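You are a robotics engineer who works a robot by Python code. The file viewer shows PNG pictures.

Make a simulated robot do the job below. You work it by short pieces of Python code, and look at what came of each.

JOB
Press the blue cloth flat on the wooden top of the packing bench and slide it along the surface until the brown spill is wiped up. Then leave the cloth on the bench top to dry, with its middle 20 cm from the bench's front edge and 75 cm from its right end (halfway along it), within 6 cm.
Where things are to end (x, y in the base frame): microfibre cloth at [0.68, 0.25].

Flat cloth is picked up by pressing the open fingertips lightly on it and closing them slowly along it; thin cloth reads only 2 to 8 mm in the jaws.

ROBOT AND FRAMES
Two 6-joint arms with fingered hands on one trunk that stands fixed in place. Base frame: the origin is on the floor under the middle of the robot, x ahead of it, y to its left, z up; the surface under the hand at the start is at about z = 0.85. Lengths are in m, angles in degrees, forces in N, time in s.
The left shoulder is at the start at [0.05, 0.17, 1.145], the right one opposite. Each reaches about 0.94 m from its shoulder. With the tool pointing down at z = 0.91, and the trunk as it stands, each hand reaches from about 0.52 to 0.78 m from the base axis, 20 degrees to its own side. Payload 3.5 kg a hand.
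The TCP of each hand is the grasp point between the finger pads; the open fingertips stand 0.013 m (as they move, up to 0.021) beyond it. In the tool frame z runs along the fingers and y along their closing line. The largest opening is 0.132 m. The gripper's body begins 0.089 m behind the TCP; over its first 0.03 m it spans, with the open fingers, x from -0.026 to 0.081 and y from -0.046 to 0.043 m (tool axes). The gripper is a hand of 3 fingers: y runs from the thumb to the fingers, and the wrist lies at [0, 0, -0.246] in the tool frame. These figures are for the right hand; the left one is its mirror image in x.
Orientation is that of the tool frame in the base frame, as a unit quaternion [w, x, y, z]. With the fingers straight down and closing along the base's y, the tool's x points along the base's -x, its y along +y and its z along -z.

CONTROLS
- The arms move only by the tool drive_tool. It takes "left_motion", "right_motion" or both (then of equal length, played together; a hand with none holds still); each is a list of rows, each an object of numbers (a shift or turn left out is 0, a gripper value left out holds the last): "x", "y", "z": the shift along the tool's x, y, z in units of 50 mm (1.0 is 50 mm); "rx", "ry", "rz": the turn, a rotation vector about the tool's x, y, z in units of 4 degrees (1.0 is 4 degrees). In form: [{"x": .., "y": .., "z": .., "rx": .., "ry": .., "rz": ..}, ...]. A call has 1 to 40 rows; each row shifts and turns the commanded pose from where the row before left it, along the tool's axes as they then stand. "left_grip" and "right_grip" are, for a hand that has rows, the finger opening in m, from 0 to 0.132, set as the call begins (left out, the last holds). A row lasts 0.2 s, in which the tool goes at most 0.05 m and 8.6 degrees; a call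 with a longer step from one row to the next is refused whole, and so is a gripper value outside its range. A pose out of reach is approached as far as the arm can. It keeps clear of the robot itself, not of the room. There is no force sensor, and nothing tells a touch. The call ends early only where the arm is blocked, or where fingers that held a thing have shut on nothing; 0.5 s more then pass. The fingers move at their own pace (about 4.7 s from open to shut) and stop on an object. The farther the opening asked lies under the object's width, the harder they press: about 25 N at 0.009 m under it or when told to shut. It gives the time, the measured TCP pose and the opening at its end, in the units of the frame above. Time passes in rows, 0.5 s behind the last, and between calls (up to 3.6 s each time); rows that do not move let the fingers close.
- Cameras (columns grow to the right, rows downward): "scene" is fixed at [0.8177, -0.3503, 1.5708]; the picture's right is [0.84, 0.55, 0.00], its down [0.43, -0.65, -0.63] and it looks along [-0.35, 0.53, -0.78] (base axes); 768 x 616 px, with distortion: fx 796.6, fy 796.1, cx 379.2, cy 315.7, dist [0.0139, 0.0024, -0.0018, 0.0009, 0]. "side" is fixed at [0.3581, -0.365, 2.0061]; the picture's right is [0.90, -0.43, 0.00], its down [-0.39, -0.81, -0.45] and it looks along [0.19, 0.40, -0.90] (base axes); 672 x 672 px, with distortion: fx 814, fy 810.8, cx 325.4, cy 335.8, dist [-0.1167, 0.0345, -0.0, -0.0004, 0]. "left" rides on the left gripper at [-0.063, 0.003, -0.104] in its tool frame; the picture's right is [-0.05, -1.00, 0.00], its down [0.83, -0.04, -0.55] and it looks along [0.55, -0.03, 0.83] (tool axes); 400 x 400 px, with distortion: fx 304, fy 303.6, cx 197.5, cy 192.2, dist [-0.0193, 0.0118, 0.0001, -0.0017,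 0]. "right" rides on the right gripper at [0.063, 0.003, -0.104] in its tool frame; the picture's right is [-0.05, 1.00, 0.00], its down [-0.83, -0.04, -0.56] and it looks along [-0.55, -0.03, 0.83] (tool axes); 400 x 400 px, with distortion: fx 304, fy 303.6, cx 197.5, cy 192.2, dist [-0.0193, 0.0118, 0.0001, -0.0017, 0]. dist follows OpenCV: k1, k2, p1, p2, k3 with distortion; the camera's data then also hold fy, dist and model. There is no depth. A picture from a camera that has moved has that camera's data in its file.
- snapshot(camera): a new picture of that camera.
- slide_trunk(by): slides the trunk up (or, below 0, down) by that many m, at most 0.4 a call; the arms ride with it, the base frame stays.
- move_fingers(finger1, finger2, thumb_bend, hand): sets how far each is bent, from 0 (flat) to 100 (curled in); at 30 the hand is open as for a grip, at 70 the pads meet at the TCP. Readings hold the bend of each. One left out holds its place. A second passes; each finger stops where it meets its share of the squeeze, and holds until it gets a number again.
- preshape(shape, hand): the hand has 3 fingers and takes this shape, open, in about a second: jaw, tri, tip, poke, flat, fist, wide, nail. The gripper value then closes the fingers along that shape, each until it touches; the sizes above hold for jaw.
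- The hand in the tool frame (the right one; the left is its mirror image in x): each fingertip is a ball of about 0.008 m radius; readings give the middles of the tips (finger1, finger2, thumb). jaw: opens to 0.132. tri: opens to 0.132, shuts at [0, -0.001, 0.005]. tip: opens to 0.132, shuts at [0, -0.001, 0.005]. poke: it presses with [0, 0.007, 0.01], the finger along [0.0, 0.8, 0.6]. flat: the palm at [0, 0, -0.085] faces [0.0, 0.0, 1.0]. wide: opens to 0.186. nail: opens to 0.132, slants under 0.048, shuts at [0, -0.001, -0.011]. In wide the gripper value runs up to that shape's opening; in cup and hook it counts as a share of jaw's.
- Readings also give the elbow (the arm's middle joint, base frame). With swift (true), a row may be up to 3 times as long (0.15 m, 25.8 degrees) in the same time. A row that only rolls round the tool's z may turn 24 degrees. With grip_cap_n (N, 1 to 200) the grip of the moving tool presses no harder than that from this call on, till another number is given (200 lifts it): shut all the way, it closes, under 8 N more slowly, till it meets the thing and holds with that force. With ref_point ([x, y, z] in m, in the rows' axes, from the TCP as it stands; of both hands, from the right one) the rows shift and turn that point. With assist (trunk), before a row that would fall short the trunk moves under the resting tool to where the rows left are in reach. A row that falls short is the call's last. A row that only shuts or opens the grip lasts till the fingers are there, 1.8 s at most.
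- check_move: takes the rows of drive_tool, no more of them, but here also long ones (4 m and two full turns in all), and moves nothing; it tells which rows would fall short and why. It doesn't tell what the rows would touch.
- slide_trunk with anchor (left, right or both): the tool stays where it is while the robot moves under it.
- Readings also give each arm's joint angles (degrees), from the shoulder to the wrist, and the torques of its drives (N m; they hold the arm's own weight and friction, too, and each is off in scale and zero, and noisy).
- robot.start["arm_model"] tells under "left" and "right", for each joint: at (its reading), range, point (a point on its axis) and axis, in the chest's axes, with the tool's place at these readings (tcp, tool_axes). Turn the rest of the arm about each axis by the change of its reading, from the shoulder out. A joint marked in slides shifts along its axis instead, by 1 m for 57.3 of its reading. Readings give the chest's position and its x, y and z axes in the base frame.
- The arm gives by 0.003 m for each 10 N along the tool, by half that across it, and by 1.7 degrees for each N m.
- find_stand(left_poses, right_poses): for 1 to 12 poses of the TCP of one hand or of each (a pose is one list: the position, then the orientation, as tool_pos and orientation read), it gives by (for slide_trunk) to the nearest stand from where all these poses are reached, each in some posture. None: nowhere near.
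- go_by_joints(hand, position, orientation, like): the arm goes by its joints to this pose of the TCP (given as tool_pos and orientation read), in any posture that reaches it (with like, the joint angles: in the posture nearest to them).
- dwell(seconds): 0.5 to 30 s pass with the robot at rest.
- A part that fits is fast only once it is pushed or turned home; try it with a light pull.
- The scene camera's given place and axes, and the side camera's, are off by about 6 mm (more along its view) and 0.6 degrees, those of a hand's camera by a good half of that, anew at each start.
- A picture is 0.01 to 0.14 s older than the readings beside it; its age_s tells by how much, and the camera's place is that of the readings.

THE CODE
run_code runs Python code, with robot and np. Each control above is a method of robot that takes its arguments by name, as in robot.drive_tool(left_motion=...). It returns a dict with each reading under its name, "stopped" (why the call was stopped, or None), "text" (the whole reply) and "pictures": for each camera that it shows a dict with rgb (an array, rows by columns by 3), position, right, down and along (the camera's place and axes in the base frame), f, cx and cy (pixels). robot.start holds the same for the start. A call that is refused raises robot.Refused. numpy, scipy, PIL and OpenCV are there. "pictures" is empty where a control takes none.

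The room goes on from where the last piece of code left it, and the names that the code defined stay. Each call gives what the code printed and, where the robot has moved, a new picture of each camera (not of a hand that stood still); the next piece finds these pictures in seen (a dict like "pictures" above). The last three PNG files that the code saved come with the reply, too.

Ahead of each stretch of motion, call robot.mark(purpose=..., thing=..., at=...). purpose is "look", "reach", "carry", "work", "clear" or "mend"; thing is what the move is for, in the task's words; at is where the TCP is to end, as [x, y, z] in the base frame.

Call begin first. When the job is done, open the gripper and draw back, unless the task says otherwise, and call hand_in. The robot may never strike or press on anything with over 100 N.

Request:
begin()

```text
The code runs in /workdir/runs/start0.
clock: 0.0
left_tool_pos: [0.6155, 0.2748, 1.0441]
left_orientation: [0.0, 0.0, 1.0, 0.0]
left_width: 0.1319
left_shape: jaw
left_bend: [30.0, 30.0, 30.0]
left_fingertips: [[-0.0119, 0.0744, 0.0043], [0.0115, 0.0742, 0.005], [-0.0005, -0.0742, 0.0042]]
left_joint angles: [10.5, 104.2, 0.0, 9.9, 0.0, -104.2, 79.6]
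left_joint torques: [0.81, 16.43, 2.39, 6.31, -0.15, -0.1, 0.05]
left_elbow: [0.5215, 0.2576, 1.267]
right_tool_pos: [0.5215, -0.2013, 1.1042]
right_orientation: [0.0, -0.001, 1.0, 0.0]
right_width: 0.1321
right_shape: jaw
right_bend: [30.0, 30.0, 30.0]
right_fingertips: [[0.0124, 0.074, 0.0063], [-0.0128, 0.0738, 0.0055], [0.0001, -0.0756, 0.0044]]
right_joint angles: [3.8, 113.6, 0.0, 5.4, 0.0, -113.6, -93.8]
right_joint torques: [0.46, 11.3, 0.44, 8.29, -0.07, 0.07, 0.05]
right_elbow: [0.4292, -0.1945, 1.3114]
trunk travel left (down, up): [-0.63, 0.08]
chest position: [0.001, 0.0001, 1.1446]
chest axes: [[1.0, 0.0004, -0.0002], [-0.0004, 1.0, -0.0001], [0.0002, 0.0001, 1.0]]
at 0 s; pictures: scene, right, left, side
```

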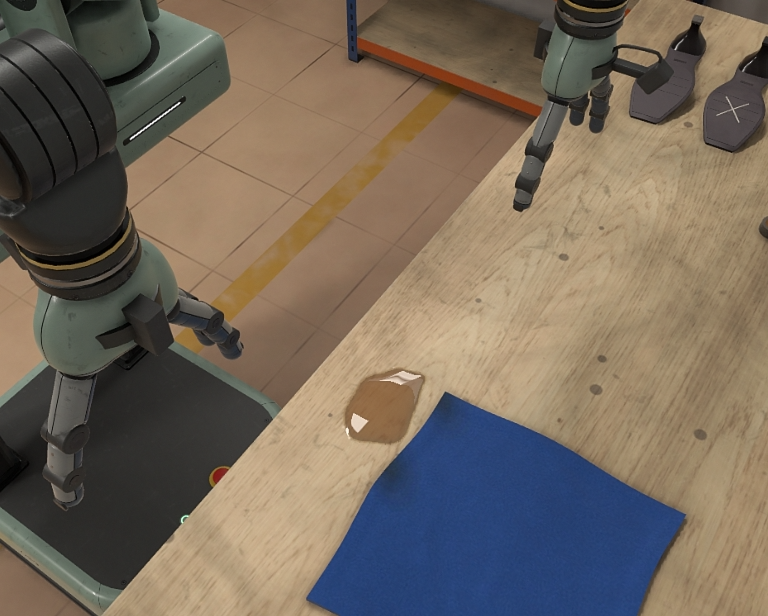

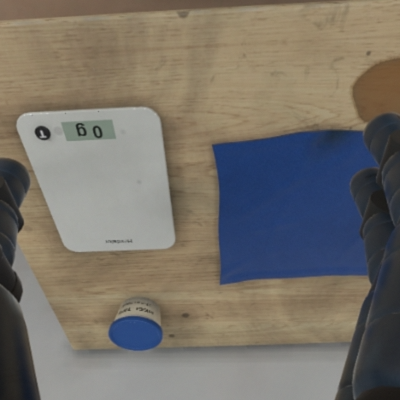

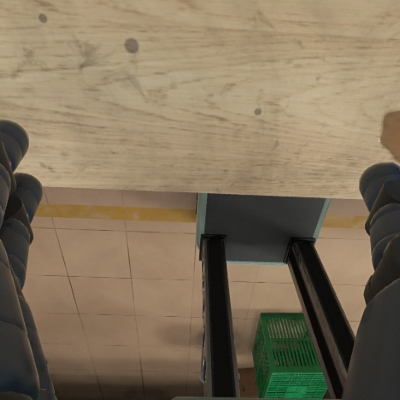

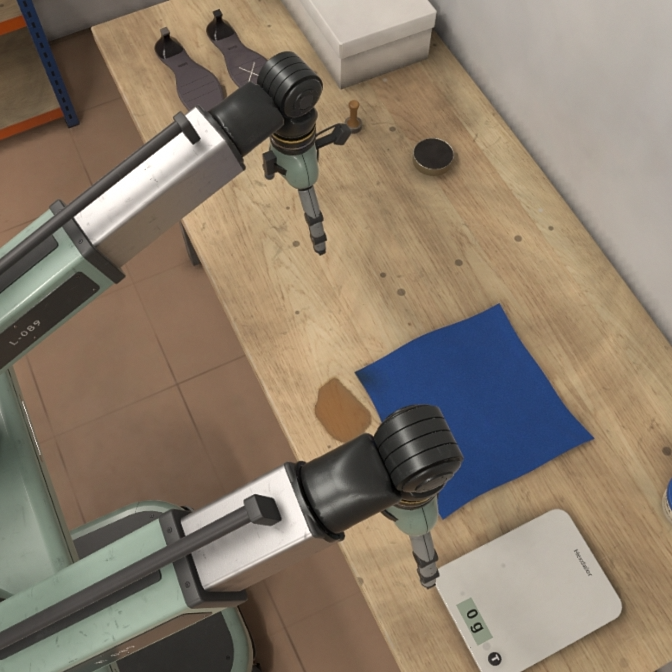

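```python
import cv2, json
from PIL import Image
S=robot.start
print(S.keys())
P=S['pictures']
for k,v in P.items():
    print(k,{a:(b if a!='rgb' else b.shape) for a,b in v.items()})
    Image.fromarray(v['rgb']).save(f'{k}0.png')
print(S['arm_model'])
def ray(c,u,v):
    K=np.array([[c['f'],0,c['cx']],[0,c.get('fy',c['f']),c['cy']],[0,0,1.]])
    d=np.array(c.get('dist',[0]*5),float)
    p=cv2.undistortPoints(np.array([[[u,v]]],float),K,d)[0,0]
    r=p[0]*np.array(c['right'])+p[1]*np.array(c['down'])+np.array(c['along'])
    return np.array(c['position']),r/np.linalg.norm(r)
def onz(c,u,v,z=0.85):
    o,r=ray(c,u,v); return o+r*(z-o[2])/r[2]
def proj(c,p):
    K=np.array([[c['f'],0,c['cx']],[0,c.get('fy',c['f']),c['cy']],[0,0,1.]])
    d=np.array(c.get('dist',[0]*5),float)
    R=np.array([c['right'],c['down'],c['along']])
    q=(np.atleast_2d(p)-np.array(c['position']))@R.T
    return cv2.projectPoints(q,np.zeros(3),np.zeros(3),K,d)[0][:,0]
def tri(obs):
    A=np.zeros((3,3));b=np.zeros(3)
    for c,u,v in obs:
        o,r=ray(c,u,v);M=np.eye(3)-np.outer(r,r);A+=M;b+=M@o
    p=np.linalg.solve(A,b)
    return p,[np.round(proj(c,p)[0]-[u,v],1) for c,u,v in obs]
np.set_printoptions(precision=4,suppress=True)
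for n,pts in dict(scene=[(446,392),(686,515),(307,599),(383,405),(424,375),(346,430),(400,441),(375,376),(110,610),(535,118)],side=[(356,372),(499,304),(594,438),(445,516),(342,410),(92,28),(290,440),(400,660),(440,40),(671,340)],right=[(213,144),(220,284),(0,20),(390,2),(72,349),(340,343),(20,250)],left=[(50,187),(350,198)]).items():
    for p in pts: print(n,p,onz(P[n],*p))
print(tri([(P['scene'],446,392),(P['side'],356,372)]))
print(tri([(P['scene'],686,515),(P['side'],499,304)]))
print(tri([(P['scene'],307,599),(P['right'],213,144)]))
print(tri([(P['side'],594,438),(P['right'],220,284)]))
print(tri([(P['scene'],596,389),(P['side'],401,292)]))
print(tri([(P['scene'],564,257),(P['side'],296,243),(P['left'],131,45)]))
```

```text
dict_keys(['stopped', 'text', 'clock', 'left_tool_pos', 'left_orientation', 'left_width', 'left_shape', 'left_bend', 'left_fingertips', 'left_joint angles', 'left_joint torques', 'left_elbow', 'right_tool_pos', 'right_orientation', 'right_width', 'right_shape', 'right_bend', 'right_fingertips', 'right_joint angles', 'right_joint torques', 'right_elbow', 'trunk travel left (down, up)', 'chest position', 'chest axes', 'pictures', 'arm_model'])
scene {'position': array([ 0.8177, -0.3503,  1.5708]), 'right': array([0.8363, 0.5483, 0.    ]), 'down': array([ 0.4252, -0.6484, -0.6315]), 'along': array([-0.3463,  0.5281, -0.7754]), 'f': 796.6, 'cx': 379.2, 'cy': 315.7, 'fy': 796.1, 'dist': array([ 0.0139,  0.0024, -0.0018,  0.0009,  0.    ]), 'model': 'radial', 'age_s': 0.064, 'rgb': (616, 768, 3)}
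right {'position': array([ 0.4585, -0.1974,  1.2092]), 'right': array([5.130e-02, 9.987e-01, 8.000e-04]), 'down': array([ 0.8309, -0.0431,  0.5548]), 'along': array([ 0.5541, -0.0278, -0.8319]), 'f': 304.0, 'cx': 197.5, 'cy': 192.2, 'fy': 303.6, 'dist': array([-0.0193,  0.0118,  0.0001, -0.0017,  0.    ]), 'model': 'radial', 'age_s': 0.048, 'rgb': (400, 400, 3)}
left {'position': array([0.6776, 0.2769, 1.1468]), 'right': array([ 5.400e-02, -9.986e-01,  9.000e-04]), 'down': array([-0.8301, -0.0445,  0.5559]), 'along': array([-0.5551, -0.0307, -0.8312]), 'f': 304.0, 'cx': 197.5, 'cy': 192.2, 'fy': 303.6, 'dist': array([-0.0193,  0.0118,  0.0001, -0.0017,  0.    ]), 'model': 'radial', 'age_s': 0.018, 'rgb': (400, 400, 3)}
side {'position': array([ 0.3581, -0.365 ,  2.0061]), 'right': array([ 0.9005, -0.4348,  0.    ]), 'down': array([-0.3891, -0.806 , -0.4459]), 'along': array([ 0.1939,  0.4016, -0.8951]), 'f': 814.0, 'cx': 325.4, 'cy': 335.8, 'fy': 810.8, 'dist': array([-0.1167,  0.0345, -0.    , -0.0004,  0.    ]), 'model': 'radial', 'age_s': 0.038, 'rgb': (672, 672, 3)}
{'left': {'at': [10.45, 104.23, 0.01, 9.9, 0.02, -104.18, 79.61], 'range': [[-107.0, 107.0], [38.0, 138.0], [0.0, 0.0], [0.0, 16.0], [-164.0, 164.0], [-115.0, 115.0], [-172.0, 172.0]], 'point': [[0.0498, 0.1699, -0.1293], [0.0498, 0.1699, 0.0007], [0.3358, 0.2227, 0.0745], [0.5195, 0.2566, 0.1219], [0.5195, 0.2566, 0.1219], [0.6148, 0.2741, 0.1465], [0.6149, 0.2741, 0.0815]], 'axis': [[-0.0002, -0.0001, 1.0], [0.1814, -0.9834, -0.0001], [0.0, 0.0, 0.0], [0.9532, 0.1759, 0.246], [-0.9532, -0.1759, -0.246], [0.1814, -0.9834, 0.0002], [-0.0011, 0.0, 1.0]], 'slides': [False, False, False, True, False, False, False], 'tcp': [0.6151, 0.2741, -0.0998], 'tool_axes': [[-1.0, -0.0011, -0.0011], [-0.0011, 1.0, 0.0],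 [0.0011, 0.0, -1.0]]}, 'right': {'at': [3.78, 113.59, 0.0, 5.42, 0.0, -113.59, -93.8], 'range': [[-107.0, 107.0], [38.0, 138.0], [0.0, 0.0], [0.0, 16.0], [-164.0, 164.0], [-115.0, 115.0], [-172.0, 172.0]], 'point': [[0.0498, -0.1701, -0.1293], [0.0498, -0.1701, 0.0007], [0.3241, -0.1882, 0.1208], [0.4288, -0.1952, 0.1667], [0.4288, -0.1952, 0.1667], [0.5203, -0.2012, 0.2067], [0.5203, -0.2012, 0.1417]], 'axis': [[0.0002, 0.0001, -1.0], [-0.066, -0.9978, -0.0001], [0.0, 0.0, 0.0], [0.9144, -0.0605, 0.4004], [0.9144, -0.0605, 0.4004], [-0.066, -0.9978, 0.0], [0.0001, 0.0, -1.0]], 'slides': [False, False, False, True, False, False, False], 'tcp': [0.5203, -0.2012, -0.0396], 'tool_axes': [[-1.0, -0.0003, -0.0001], [-0.0003, 1.0, 0.0], [0.0001, 0.0, -1.0]]}}
scene (446, 392) [0.6147 0.0911 0.85  ]
scene (686, 515) [0.8803 0.0949 0.85  ]
scene (307, 599) [ 0.6225 -0.1719  0.85  ]
scene (383, 405) [0.5668 0.0398 0.85  ]
scene (424, 375) [0.5832 0.0972 0.85  ]
scene (346, 430) [ 0.5513 -0.0074  0.85  ]
scene (400, 441) [0.6055 0.0125 0.85  ]
scene (375, 376) [0.5388 0.0665 0.85  ]
scene (110, 610) [ 0.4808 -0.2764  0.85  ]
scene (535, 118) [0.4818 0.5759 0.85  ]
side (356, 372) [0.6239 0.0763 0.85  ]
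side (499, 304) [0.8883 0.0831 0.85  ]
side (594, 438) [ 0.8993 -0.1794  0.85  ]
side (445, 516) [ 0.6371 -0.1831  0.85  ]
side (342, 410) [0.5763 0.0289 0.85  ]
side (92, 28) [0.4873 0.9869 0.85  ]
side (290, 440) [0.485  0.0194 0.85  ]
side (400, 660) [ 0.4863 -0.3304  0.85  ]
side (440, 40) [1.0991 0.6471 0.85  ]
side (671, 340) [ 1.1084 -0.0961  0.85  ]
right (213, 144) [ 0.6243 -0.1857  0.85  ]
right (220, 284) [ 0.8966 -0.1793  0.85  ]
right (0, 20) [ 0.4731 -0.402   0.85  ]
right (390, 2) [ 0.477  -0.0031  0.85  ]
right (72, 349) [ 1.0946 -0.5033  0.85  ]
right (340, 343) [1.1035 0.0772 0.85  ]
right (20, 250) [ 0.7961 -0.5043  0.85  ]
left (50, 187) [0.4775 0.4375 0.85  ]
left (350, 198) [0.4808 0.083  0.85  ]
(array([0.6204, 0.0714, 0.8744]), [array([-3.3,  2.7]), array([-0.1, -2.9])])
(array([0.8765, 0.074 , 0.8795]), [array([-2.4,  1.5]), array([ 0.1, -1.6])])
(array([ 0.6231, -0.1799,  0.8575]), [array([-5.5,  4.9]), array([4.8, 1.4])])
(array([ 0.9009, -0.179 ,  0.8466]), [array([0. , 0.1]), array([0.1, 0.1])])
(array([0.7494, 0.1655, 0.8702]), [array([-2.2,  1.5]), array([ 0.2, -1.7])])
(array([0.6375, 0.3298, 0.8623]), [array([-2.2,  1. ]), array([-0.8, -1.9]), array([ 1.3, -2.4])])
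at 0 s; pictures: right0.png, left0.png, side0.png
```

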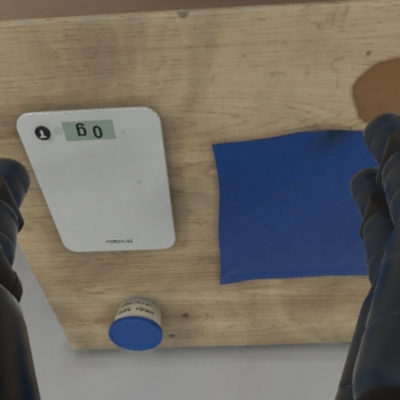

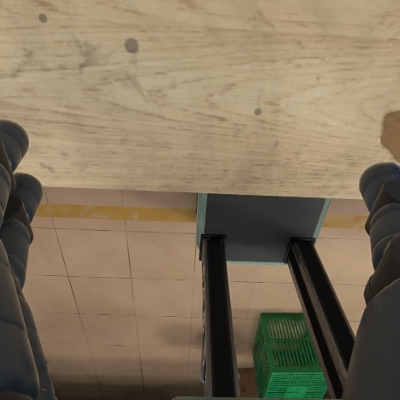

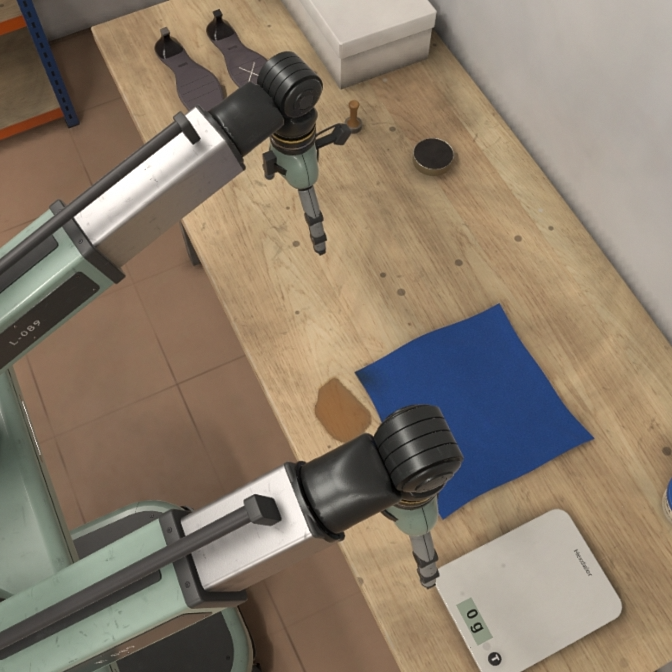

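```python
def topview(c,z=0.85,x0=0.40,x1=1.0,y0=-0.3,y1=0.55,s=1200,grid=True):
    # picture: up = +x, left = +y
    W=int((y1-y0)*s);H=int((x1-x0)*s)
    yy,xx=np.meshgrid(y1-(np.arange(W)+.5)/s,x1-(np.arange(H)+.5)/s)
    pts=np.stack([xx.ravel(),yy.ravel(),np.full(xx.size,z)],1)
    R=np.array([c['right'],c['down'],c['along']]);q=(pts-c['position'])@R.T
    a=q[:,0]/q[:,2];b=q[:,1]/q[:,2];r2=a*a+b*b;k1,k2,p1,p2,k3=c['dist']
    f=1+k1*r2+k2*r2*r2
    u=(a*f+2*p1*a*b+p2*(r2+2*a*a))*c['f']+c['cx'];v=(b*f+p1*(r2+2*b*b)+2*p2*a*b)*c['fy']+c['cy']
    u[q[:,2]<0.01]=-10
    im=cv2.remap(c['rgb'],u.reshape(H,W).astype('f4'),v.reshape(H,W).astype('f4'),cv2.INTER_CUBIC)
    if grid:
        for x in np.arange(np.ceil(x0*10)/10,x1,0.1):
            for y in np.arange(np.ceil(y0*10)/10,y1,0.1):
                cv2.drawMarker(im,(int((y1-y)*s),int((x1-x)*s)),(255,255,255),cv2.MARKER_CROSS,7,1)
            cv2.putText(im,f'{x:.1f}',(2,int((x1-x)*s)),0,0.45,(255,0,0),1)
        for y in np.arange(np.ceil(y0*10)/10,y1,0.1):
            cv2.putText(im,f'{y:.1f}',(int((y1-y)*s)-10,12),0,0.45,(255,0,0),1)
    return im
Image.fromarray(topview(P['scene'])).save('t1.png')
Image.fromarray(topview(P['side'])).save('t2.png')
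Image.fromarray(P['scene']['rgb'][340:616,280:560]).resize((1120,1104),Image.BICUBIC).save('t3.png')
```

```text
at 0 s; pictures: t1.png, t2.png, t3.png
```

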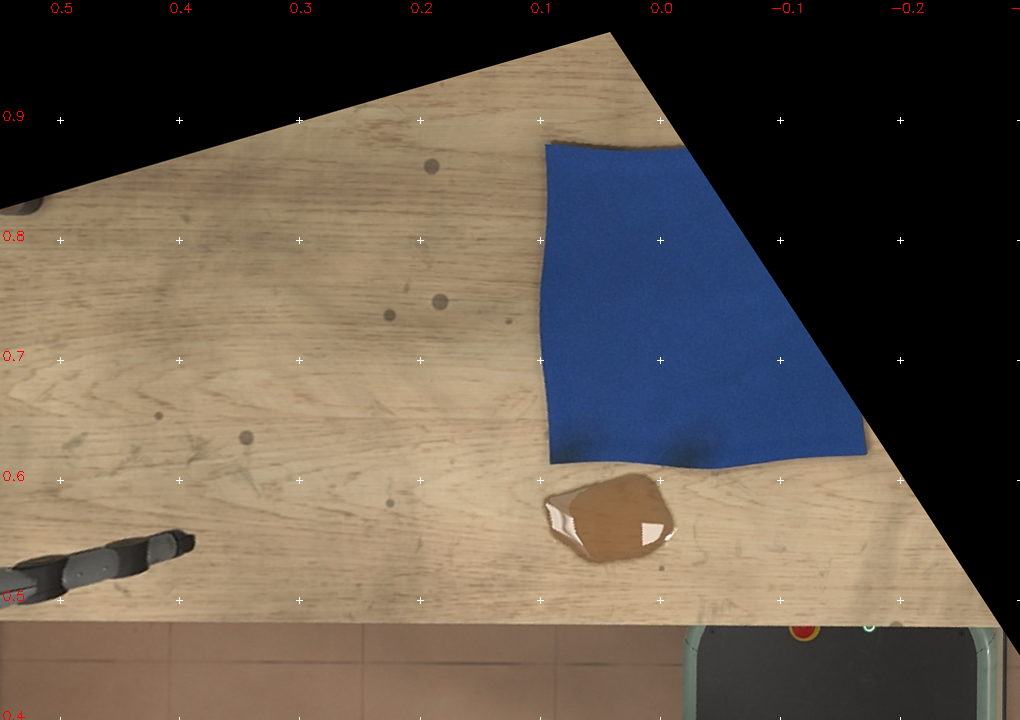

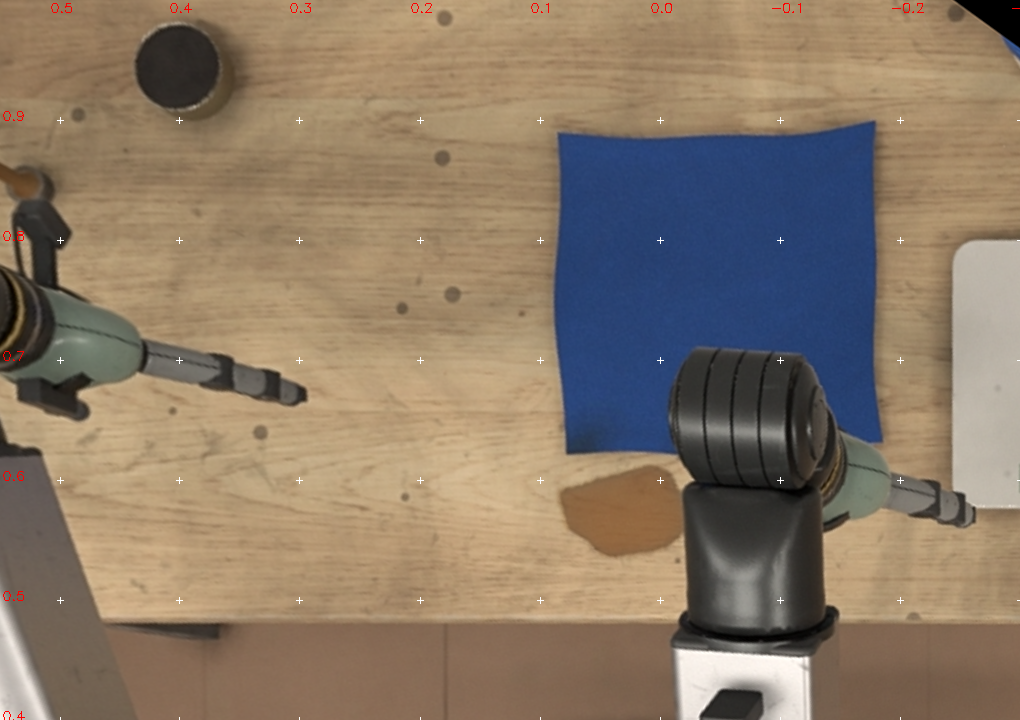

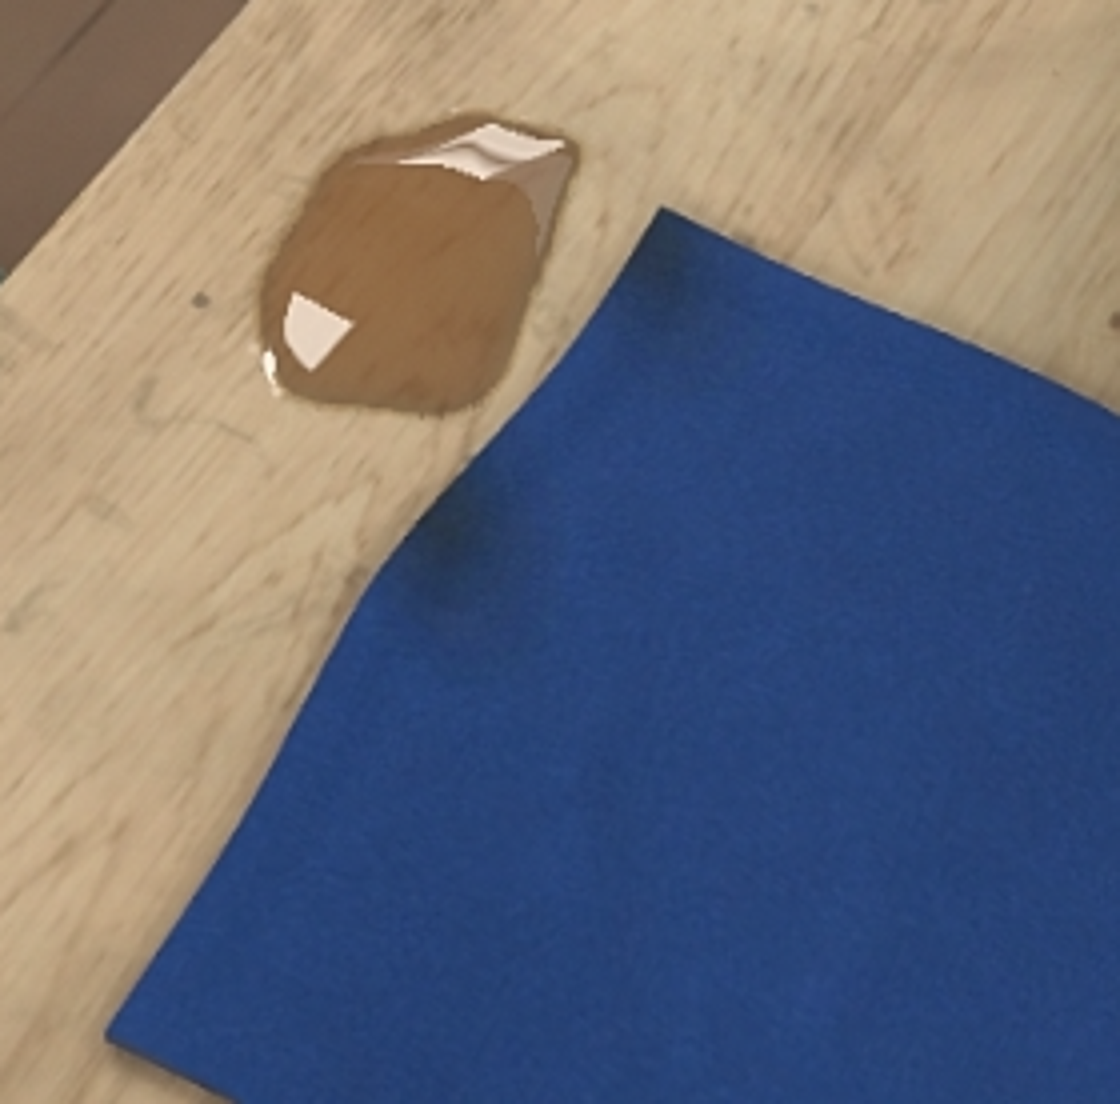

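```python
from scipy.spatial.transform import Rotation as Rot
def q2R(q): return Rot.from_quat([q[1],q[2],q[3],q[0]])
R0=q2R([0,0,1,0])
def Ryaw(a): return Rot.from_euler('z',a,degrees=True)*R0
cmd={'p':np.array(S['left_tool_pos']),'R':q2R(S['left_orientation'])}
def mkrows(poses):
    p,R=cmd['p'],cmd['R'];rows=[]
    for p2,R2 in poses:
        d=R.inv().apply(np.array(p2)-p)/0.05
        w=np.degrees((R.inv()*R2).as_rotvec())/4
        rows.append(dict(x=float(d[0]),y=float(d[1]),z=float(d[2]),rx=float(w[0]),ry=float(w[1]),rz=float(w[2])))
        p,R=np.array(p2),R2
    return rows
def show(r):
    print('stopped',r['stopped'],'cmd',cmd['p'])
    for k in ['clock','left_tool_pos','left_orientation','left_width','left_bend','left_fingertips','left_joint angles','left_joint torques','chest position']: print(' ',k,r.get(k))
def go(poses,**kw):
    r=robot.drive_tool(left_motion=mkrows(poses),**kw)
    cmd['p'],cmd['R']=np.array(poses[-1][0]),poses[-1][1]
    show(r);return r
def ease(t): return t*t*(3-2*t)
p0=cmd['p'].copy();p3=np.array([0.707,-0.003,0.878])
c1=p0+[0.03,-0.10,-0.02];c2=p3+[0,0,0.09]
N=13;poses=[]
for i in range(1,N+1):
    s=ease(i/N)
    poses.append(((1-s)**3*p0+3*(1-s)**2*s*c1+3*(1-s)*s*s*c2+s**3*p3,Ryaw(-45*ease(min(1,i/(N-2))))))
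rows=mkrows(poses)
print(max(np.linalg.norm([r['x'],r['y'],r['z']]) for r in rows))
ck=robot.check_move(left_motion=mkrows(poses+[(p3+[0,0,-0.02],Ryaw(-45)),([0.58,0.03,0.86],Ryaw(-45)),([0.632,0.295,0.86],Ryaw(-45))]))
print(ck['text'])
```

```text
0.9224757896019287
every row is in reach
left fingertips at the last pose, as now bent (base frame): [[0.693, 0.338, 0.856], [0.676, 0.355, 0.856], [0.579, 0.241, 0.857]]
at 0 s; pictures: scene, side
```

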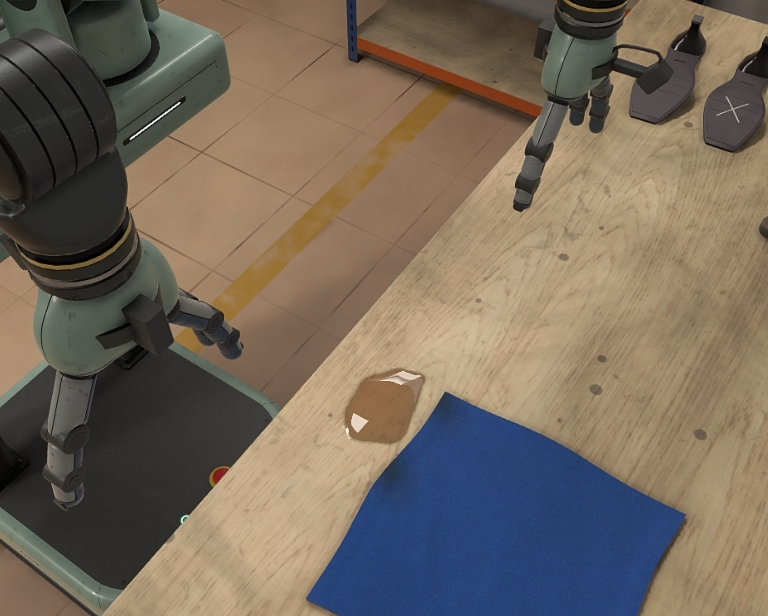

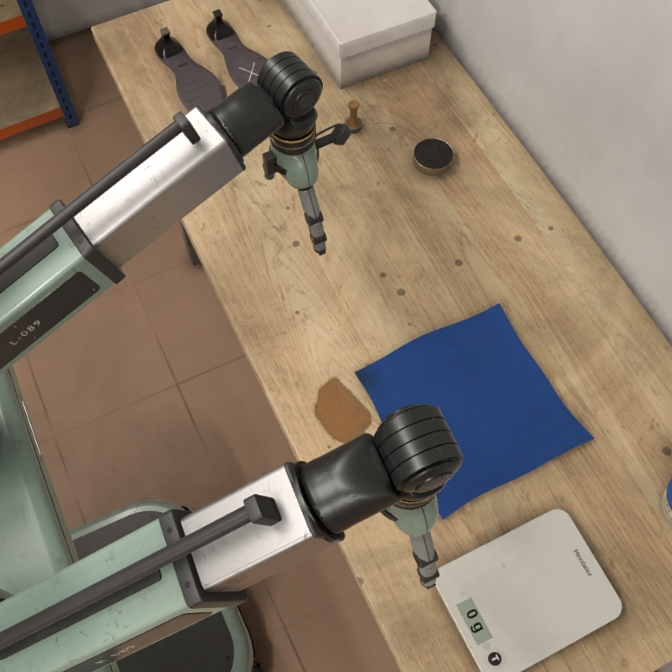

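```python
robot.mark(purpose='reach',thing='blue cloth',at=[0.707,-0.003,0.863])
r=go(poses)
```

```text
stopped None cmd [ 0.707 -0.003  0.878]
  clock 3.8
  left_tool_pos [0.7075, -0.0031, 0.8795]
  left_orientation [0.0, 0.381, 0.925, 0.001]
  left_width 0.1319
  left_bend [30.0, 30.0, 30.0]
  left_fingertips [[-0.0119, 0.0744, 0.0043], [0.0115, 0.0742, 0.005], [-0.0005, -0.0742, 0.0042]]
  left_joint angles [-14.8, 88.3, 0.0, 14.9, 0.0, -88.4, 60.0]
  left_joint torques [1.2, 20.0, 1.63, -0.89, -0.28, -0.18, -0.01]
  chest position [0.0011, -0.0003, 1.1446]
at 4 s; pictures: scene, left, side
```

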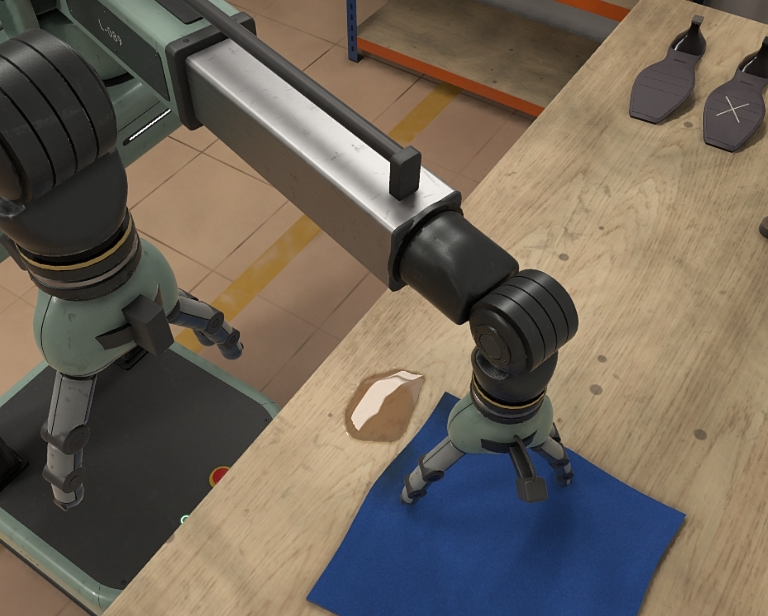

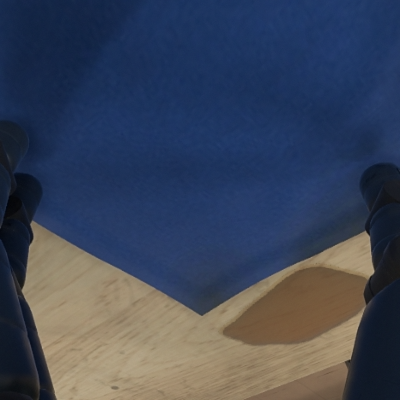

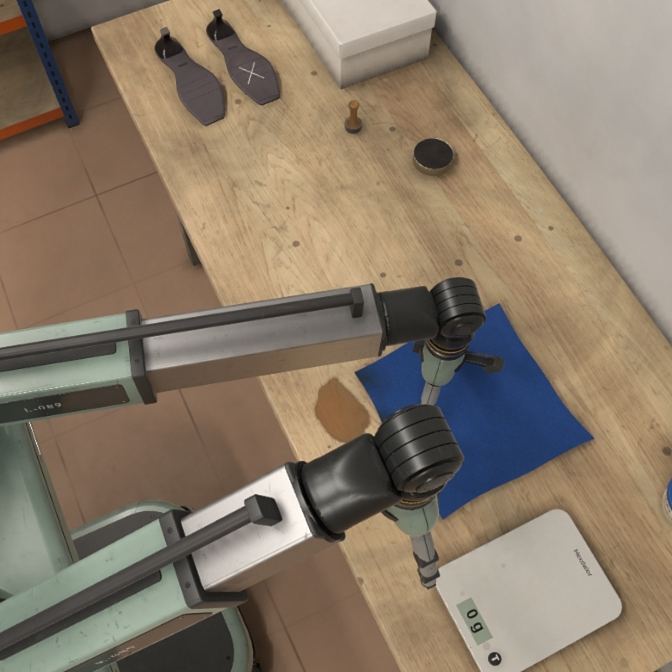

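```python
P1=dict(seen)
def tips(r):
    R=q2R(r['left_orientation']);return np.array(r['left_tool_pos'])+R.apply(np.array(r['left_fingertips']))
T=tips(r);print(T)
print(proj(P1['scene'],T),proj(P1['left'],T))
print(proj(P['scene'],tips(S)),proj(P['side'],tips(S)))
print(tri([(P1['left'],202,316),(P1['scene'],446,392),(P1['side'],356,372)]))
print(tri([(P1['left'],202,316),(P1['side'],356,372)]))
print('spill tip',tri([(P1['left'],222,332),(P['left'],380,138)]))
for z in (0.845,0.85,0.855,0.86):
    print(z,onz(P1['left'],202,316,z),onz(P1['left'],222,332,z),onz(P1['left'],250,398,z),onz(P1['left'],345,363,z), onz(P1['left'],115,389,z),onz(P['left'],258,111,z))
Image.fromarray(P1['left']['rgb']).resize((1000,1000),Image.BICUBIC).save('t1.png')
Image.fromarray(P1['scene']['rgb'][340:560,330:610]).resize((1120,880),Image.BICUBIC).save('t3.png')
```

```text
[[ 0.7684  0.0413  0.8753]
 [ 0.7516  0.0577  0.8746]
 [ 0.6556 -0.0561  0.8752]]
[[560.5173 487.0839]
 [551.8208 466.0829]
 [406.5436 506.0583]] [[ -1.4988 137.4429]
 [ 17.1662 188.3222]
 [373.1544 179.9366]]
[[590.97   127.7715]
 [570.4442 120.9329]
 [516.9907 204.4604]] [[279.6329 168.6249]
 [265.3158 174.4922]
 [315.6561 246.8978]]
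(array([0.6201, 0.0731, 0.8661]), [array([-4.3,  5.4]), array([-3.2,  5.8]), array([-1. , -1.6])])
(array([0.6203, 0.0701, 0.8641]), [array([-1.1,  0.6]), array([0. , 0.5])])
spill tip (array([0.5679, 0.0848, 0.8516]), [array([9.4, 7.9]), array([-3.4, -8. ])])
0.845 [0.5989 0.0877 0.845 ] [0.5724 0.09   0.845 ] [0.4624 0.143  0.845 ] [0.4613 0.0399 0.845 ] [0.5664 0.2282 0.845 ] [0.5785 0.2097 0.845 ]
0.85 [0.6045 0.0829 0.85  ] [0.579 0.085 0.85 ] [0.473  0.1361 0.85  ] [0.472  0.0368 0.85  ] [0.5732 0.2182 0.85  ] [0.5802 0.2108 0.85  ]
0.855 [0.6101 0.078  0.855 ] [0.5856 0.0801 0.855 ] [0.4836 0.1292 0.855 ] [0.4827 0.0337 0.855 ] [0.58   0.2082 0.855 ] [0.5818 0.2119 0.855 ]
0.86 [0.6158 0.0731 0.86  ] [0.5922 0.0751 0.86  ] [0.4943 0.1224 0.86  ] [0.4934 0.0305 0.86  ] [0.5869 0.1982 0.86  ] [0.5835 0.213  0.86  ]
at 4 s; pictures: t1.png, t3.png
```

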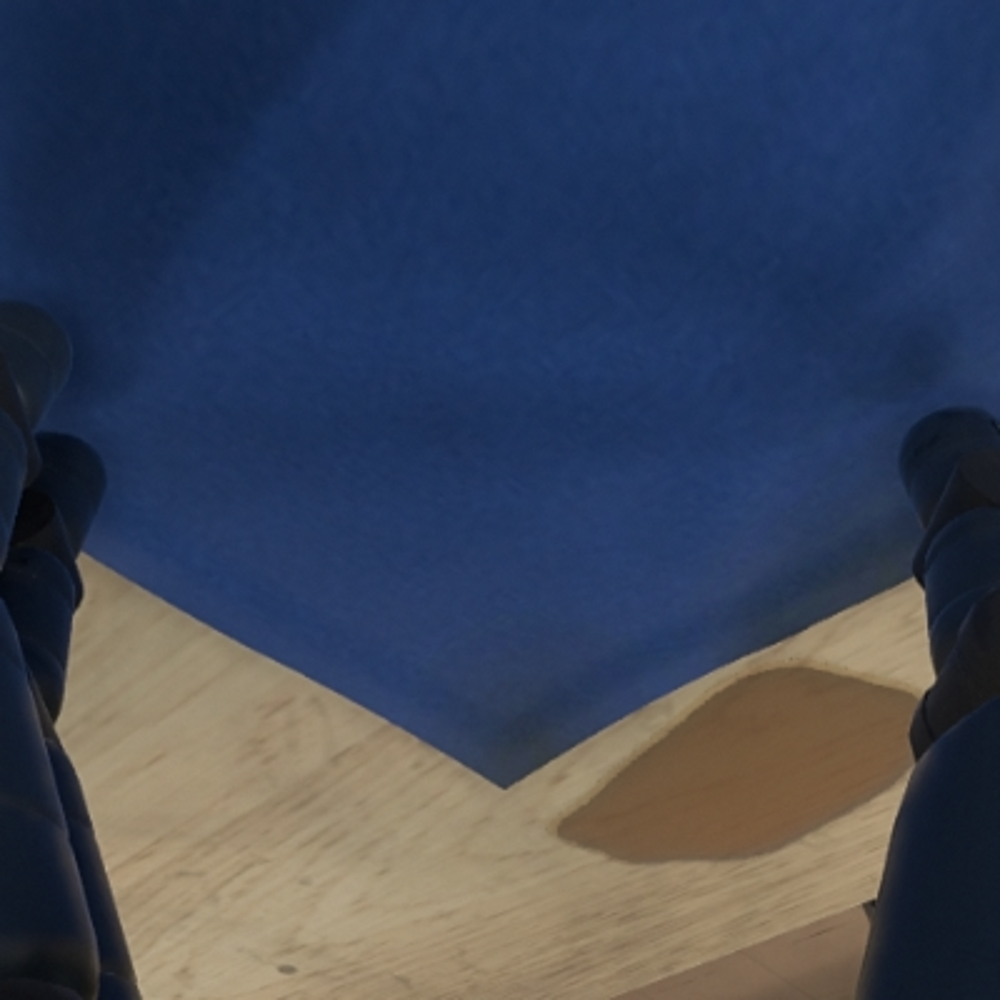

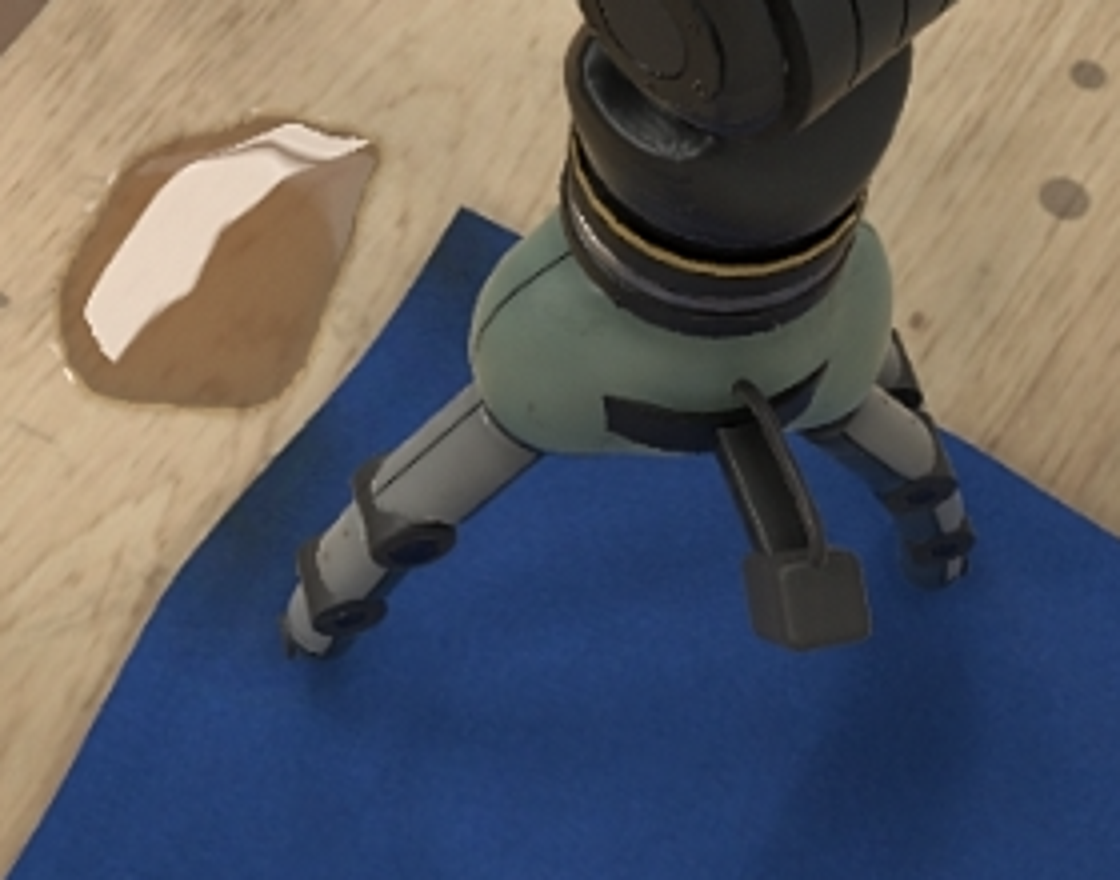

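```python
robot.mark(purpose='work',thing='blue cloth',at=[0.707,-0.003,0.864])
RW=Ryaw(-45)
for zs in ([0.873,0.869],[0.866],[0.8635],[0.861]):
    r=go([([0.707,-0.003,z],RW) for z in zs])
    if r['left_joint torques'][1]<15.5 or r['left_tool_pos'][2]-zs[-1]>0.0038: break
```

```text
stopped None cmd [ 0.707 -0.003  0.869]
  clock 4.6
  left_tool_pos [0.7073, -0.0037, 0.8696]
  left_orientation [0.0, 0.381, 0.925, 0.0]
  left_width 0.1319
  left_bend [30.0, 30.0, 30.0]
  left_fingertips [[-0.0119, 0.0744, 0.0043], [0.0115, 0.0742, 0.005], [-0.0005, -0.0742, 0.0042]]
  left_joint angles [-14.8, 87.6, 0.0, 14.9, 0.0, -87.7, 60.0]
  left_joint torques [0.84, 18.84, 1.82, -0.42, -0.2, 0.06, -0.03]
  chest position [0.0011, -0.0003, 1.1446]
stopped None cmd [ 0.707 -0.003  0.866]
  clock 5.2
  left_tool_pos [0.7075, -0.0047, 0.8668]
  left_orientation [0.0, 0.381, 0.925, 0.001]
  left_width 0.1319
  left_bend [30.0, 30.0, 30.0]
  left_fingertips [[-0.0119, 0.0744, 0.0043], [0.0115, 0.0742, 0.005], [-0.0005, -0.0742, 0.0042]]
  left_joint angles [-14.8, 87.4, 0.0, 14.9, 0.0, -87.5, 60.0]
  left_joint torques [0.71, 18.97, 1.84, -0.5, -0.23, 0.04, 0.03]
  chest position [0.0011, -0.0003, 1.1446]
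stopped None cmd [ 0.707  -0.003   0.8635]
  clock 5.7
  left_tool_pos [0.7075, -0.0032, 0.8653]
  left_orientation [0.0, 0.38, 0.925, 0.001]
  left_width 0.1319
  left_bend [30.0, 30.0, 30.0]
  left_fingertips [[-0.0119, 0.0744, 0.0043], [0.0115, 0.0742, 0.005], [-0.0005, -0.0742, 0.0042]]
  left_joint angles [-14.8, 87.3, 0.0, 14.9, -0.1, -87.3, 60.1]
  left_joint torques [0.26, 17.24, 1.96, 0.0, -0.1, 0.18, 0.05]
  chest position [0.0009, -0.0002, 1.1447]
stopped None cmd [ 0.707 -0.003  0.861]
  clock 6.3
  left_tool_pos [0.708, -0.0048, 0.8646]
  left_orientation [0.0, 0.38, 0.925, 0.001]
  left_width 0.1319
  left_bend [30.0, 30.0, 30.0]
  left_fingertips [[-0.0119, 0.0744, 0.0043], [0.0115, 0.0742, 0.005], [-0.0005, -0.0742, 0.0042]]
  left_joint angles [-14.8, 87.2, 0.0, 14.9, -0.1, -87.2, 60.1]
  left_joint torques [0.57, 14.9, 1.75, -0.44, 0.03, 0.23, 0.1]
  chest position [0.0006, -0.0002, 1.1447]
at 6 s; pictures: scene, left, side
```

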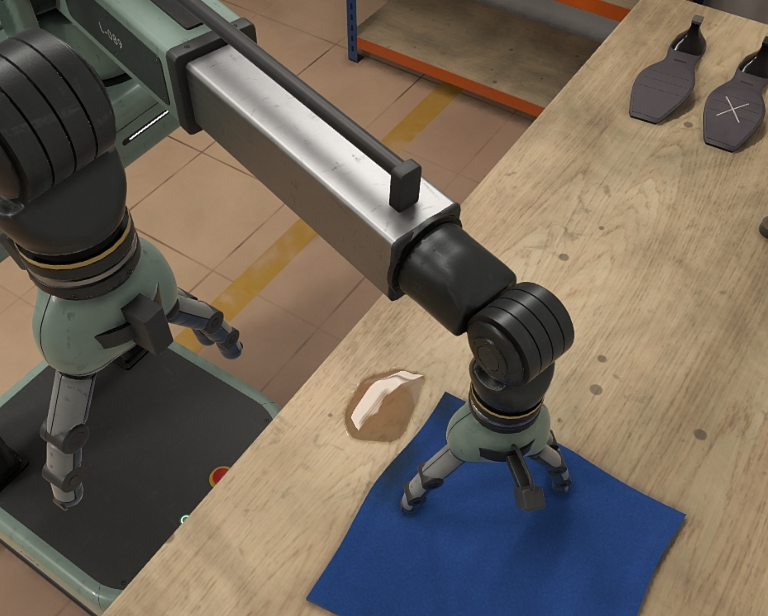

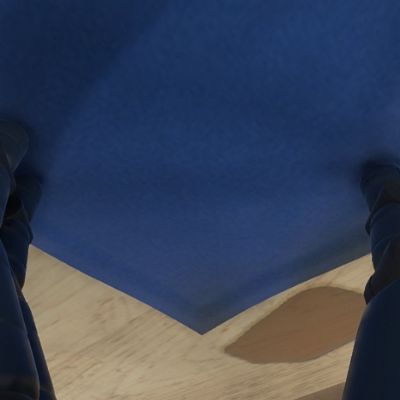

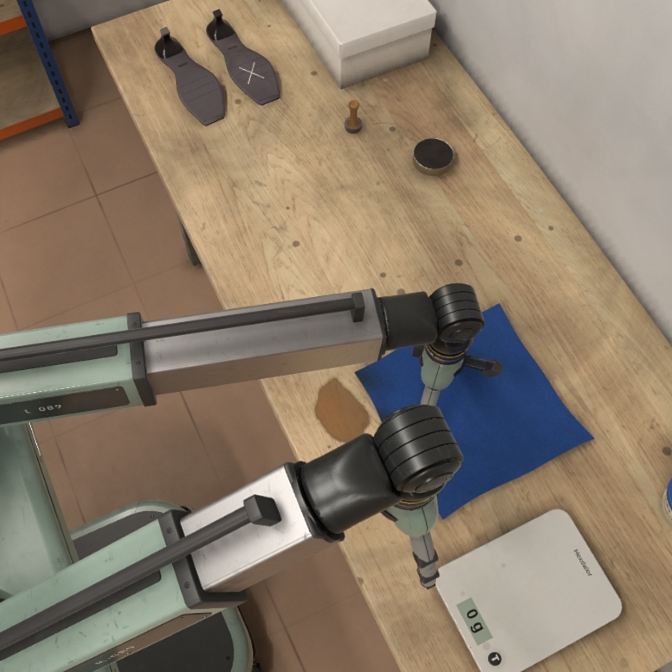

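```python
ZW=0.8605
from scipy.interpolate import CubicSpline
def path(pts,speed=0.06,z=None,R=None):
    z=ZW if z is None else z; R=cmd['R'] if R is None else R
    pts=np.array([cmd['p'][:2]]+[list(p) for p in pts])
    d=np.r_[0,np.cumsum(np.linalg.norm(np.diff(pts,axis=0),axis=1))]
    cs=CubicSpline(d,pts,bc_type='natural');f=cs(np.linspace(0,d[-1],600))
    L=np.r_[0,np.cumsum(np.linalg.norm(np.diff(f,axis=0),axis=1))]
    n=int(np.ceil(L[-1]/(speed*0.2)))+1
    w=np.ones(n);w[0]=w[-1]=0.5;s=np.cumsum(w)/w.sum()*L[-1]
    return [([np.interp(a,L,f[:,0]),np.interp(a,L,f[:,1]),z],R) for a in s]
robot.mark(purpose='work',thing='brown spill',at=[0.607,0.032,0.864])
r=go(path([(0.607,0.032)],0.05))
```

```text
stopped None cmd [0.607  0.032  0.8605]
  clock 9.2
  left_tool_pos [0.608, 0.0312, 0.8654]
  left_orientation [0.002, 0.381, 0.925, 0.001]
  left_width 0.1318
  left_bend [30.0, 30.0, 29.0]
  left_fingertips [[-0.0119, 0.0744, 0.0043], [0.0115, 0.0742, 0.005], [-0.0005, -0.0742, 0.0042]]
  left_joint angles [-13.9, 86.7, 0.0, 8.9, 0.0, -86.5, 59.2]
  left_joint torques [1.56, 9.96, 2.06, -3.7, -0.35, -0.99, 0.14]
  chest position [0.0007, -0.0004, 1.1447]
at 9 s; pictures: scene, left, side
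```

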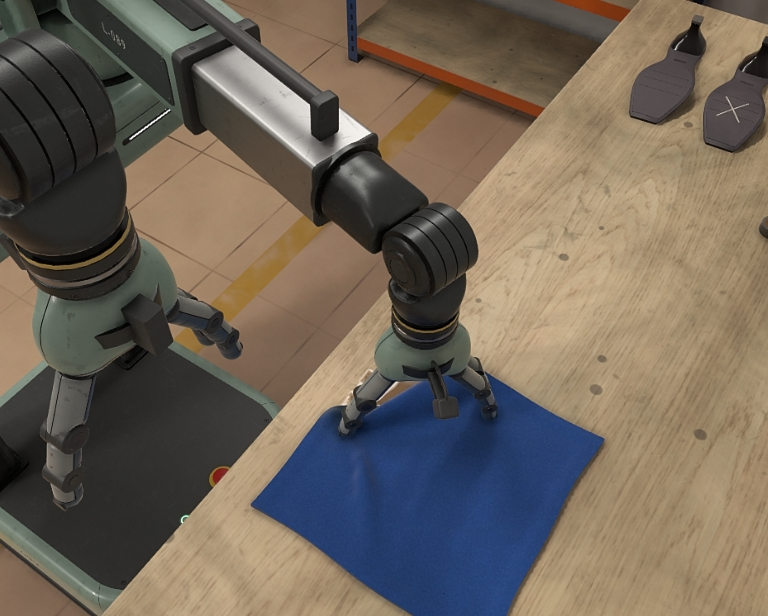

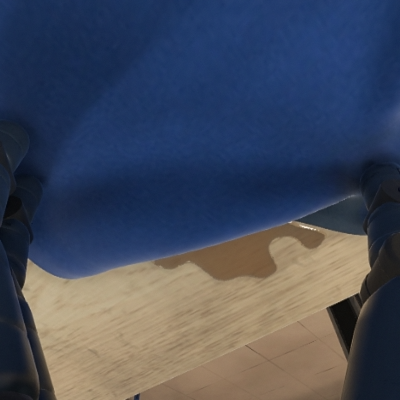

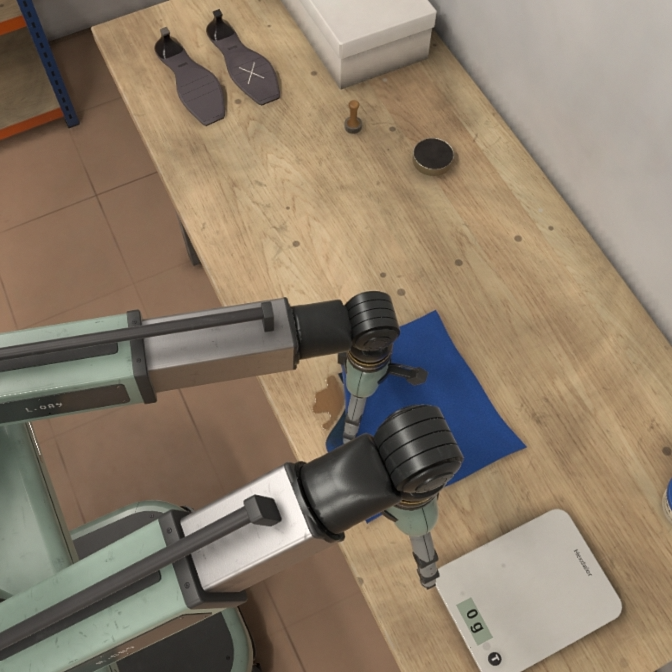

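```python
def views(PP,x0=0.44,x1=0.94,y0=-0.22,y1=0.3):
    a=topview(PP['scene'],0.853,x0,x1,y0,y1,1400);b=topview(PP['side'],0.853,x0,x1,y0,y1,1400)
    Image.fromarray(np.hstack([a,b])).save('t1.png')
    Image.fromarray(PP['left']['rgb']).resize((1000,1000),Image.BICUBIC).save('t2.png')
P2=dict(seen);views(P2)
Image.fromarray(P2['scene']['rgb'][320:540,240:540]).resize((1200,880),Image.BICUBIC).save('t3.png')
for p in [(155,263),(190,262),(225,281),(275,272),(270,243),(312,249),(325,235),(290,222),(360,236),(70,278),(30,262)]: print(p,onz(P2['left'],*p,0.853))
print(tips(r))
```

```text
(155, 263) [0.5784 0.0868 0.853 ]
(190, 262) [0.5664 0.0722 0.853 ]
(225, 281) [0.542  0.0678 0.853 ]
(275, 272) [0.5293 0.0425 0.853 ]
(270, 243) [0.5493 0.0323 0.853 ]
(312, 249) [0.531  0.0183 0.853 ]
(325, 235) [0.5352 0.0085 0.853 ]
(290, 222) [0.5543 0.0172 0.853 ]
(360, 236) [ 0.5227 -0.0045  0.853 ]
(70, 278) [0.6018 0.1312 0.853 ]
(30, 262) [0.6237 0.1367 0.853 ]
[[ 0.6689  0.0756  0.8614]
 [ 0.6521  0.092   0.8606]
 [ 0.5561 -0.0218  0.861 ]]
at 9 s; pictures: t1.png, t2.png, t3.png
```

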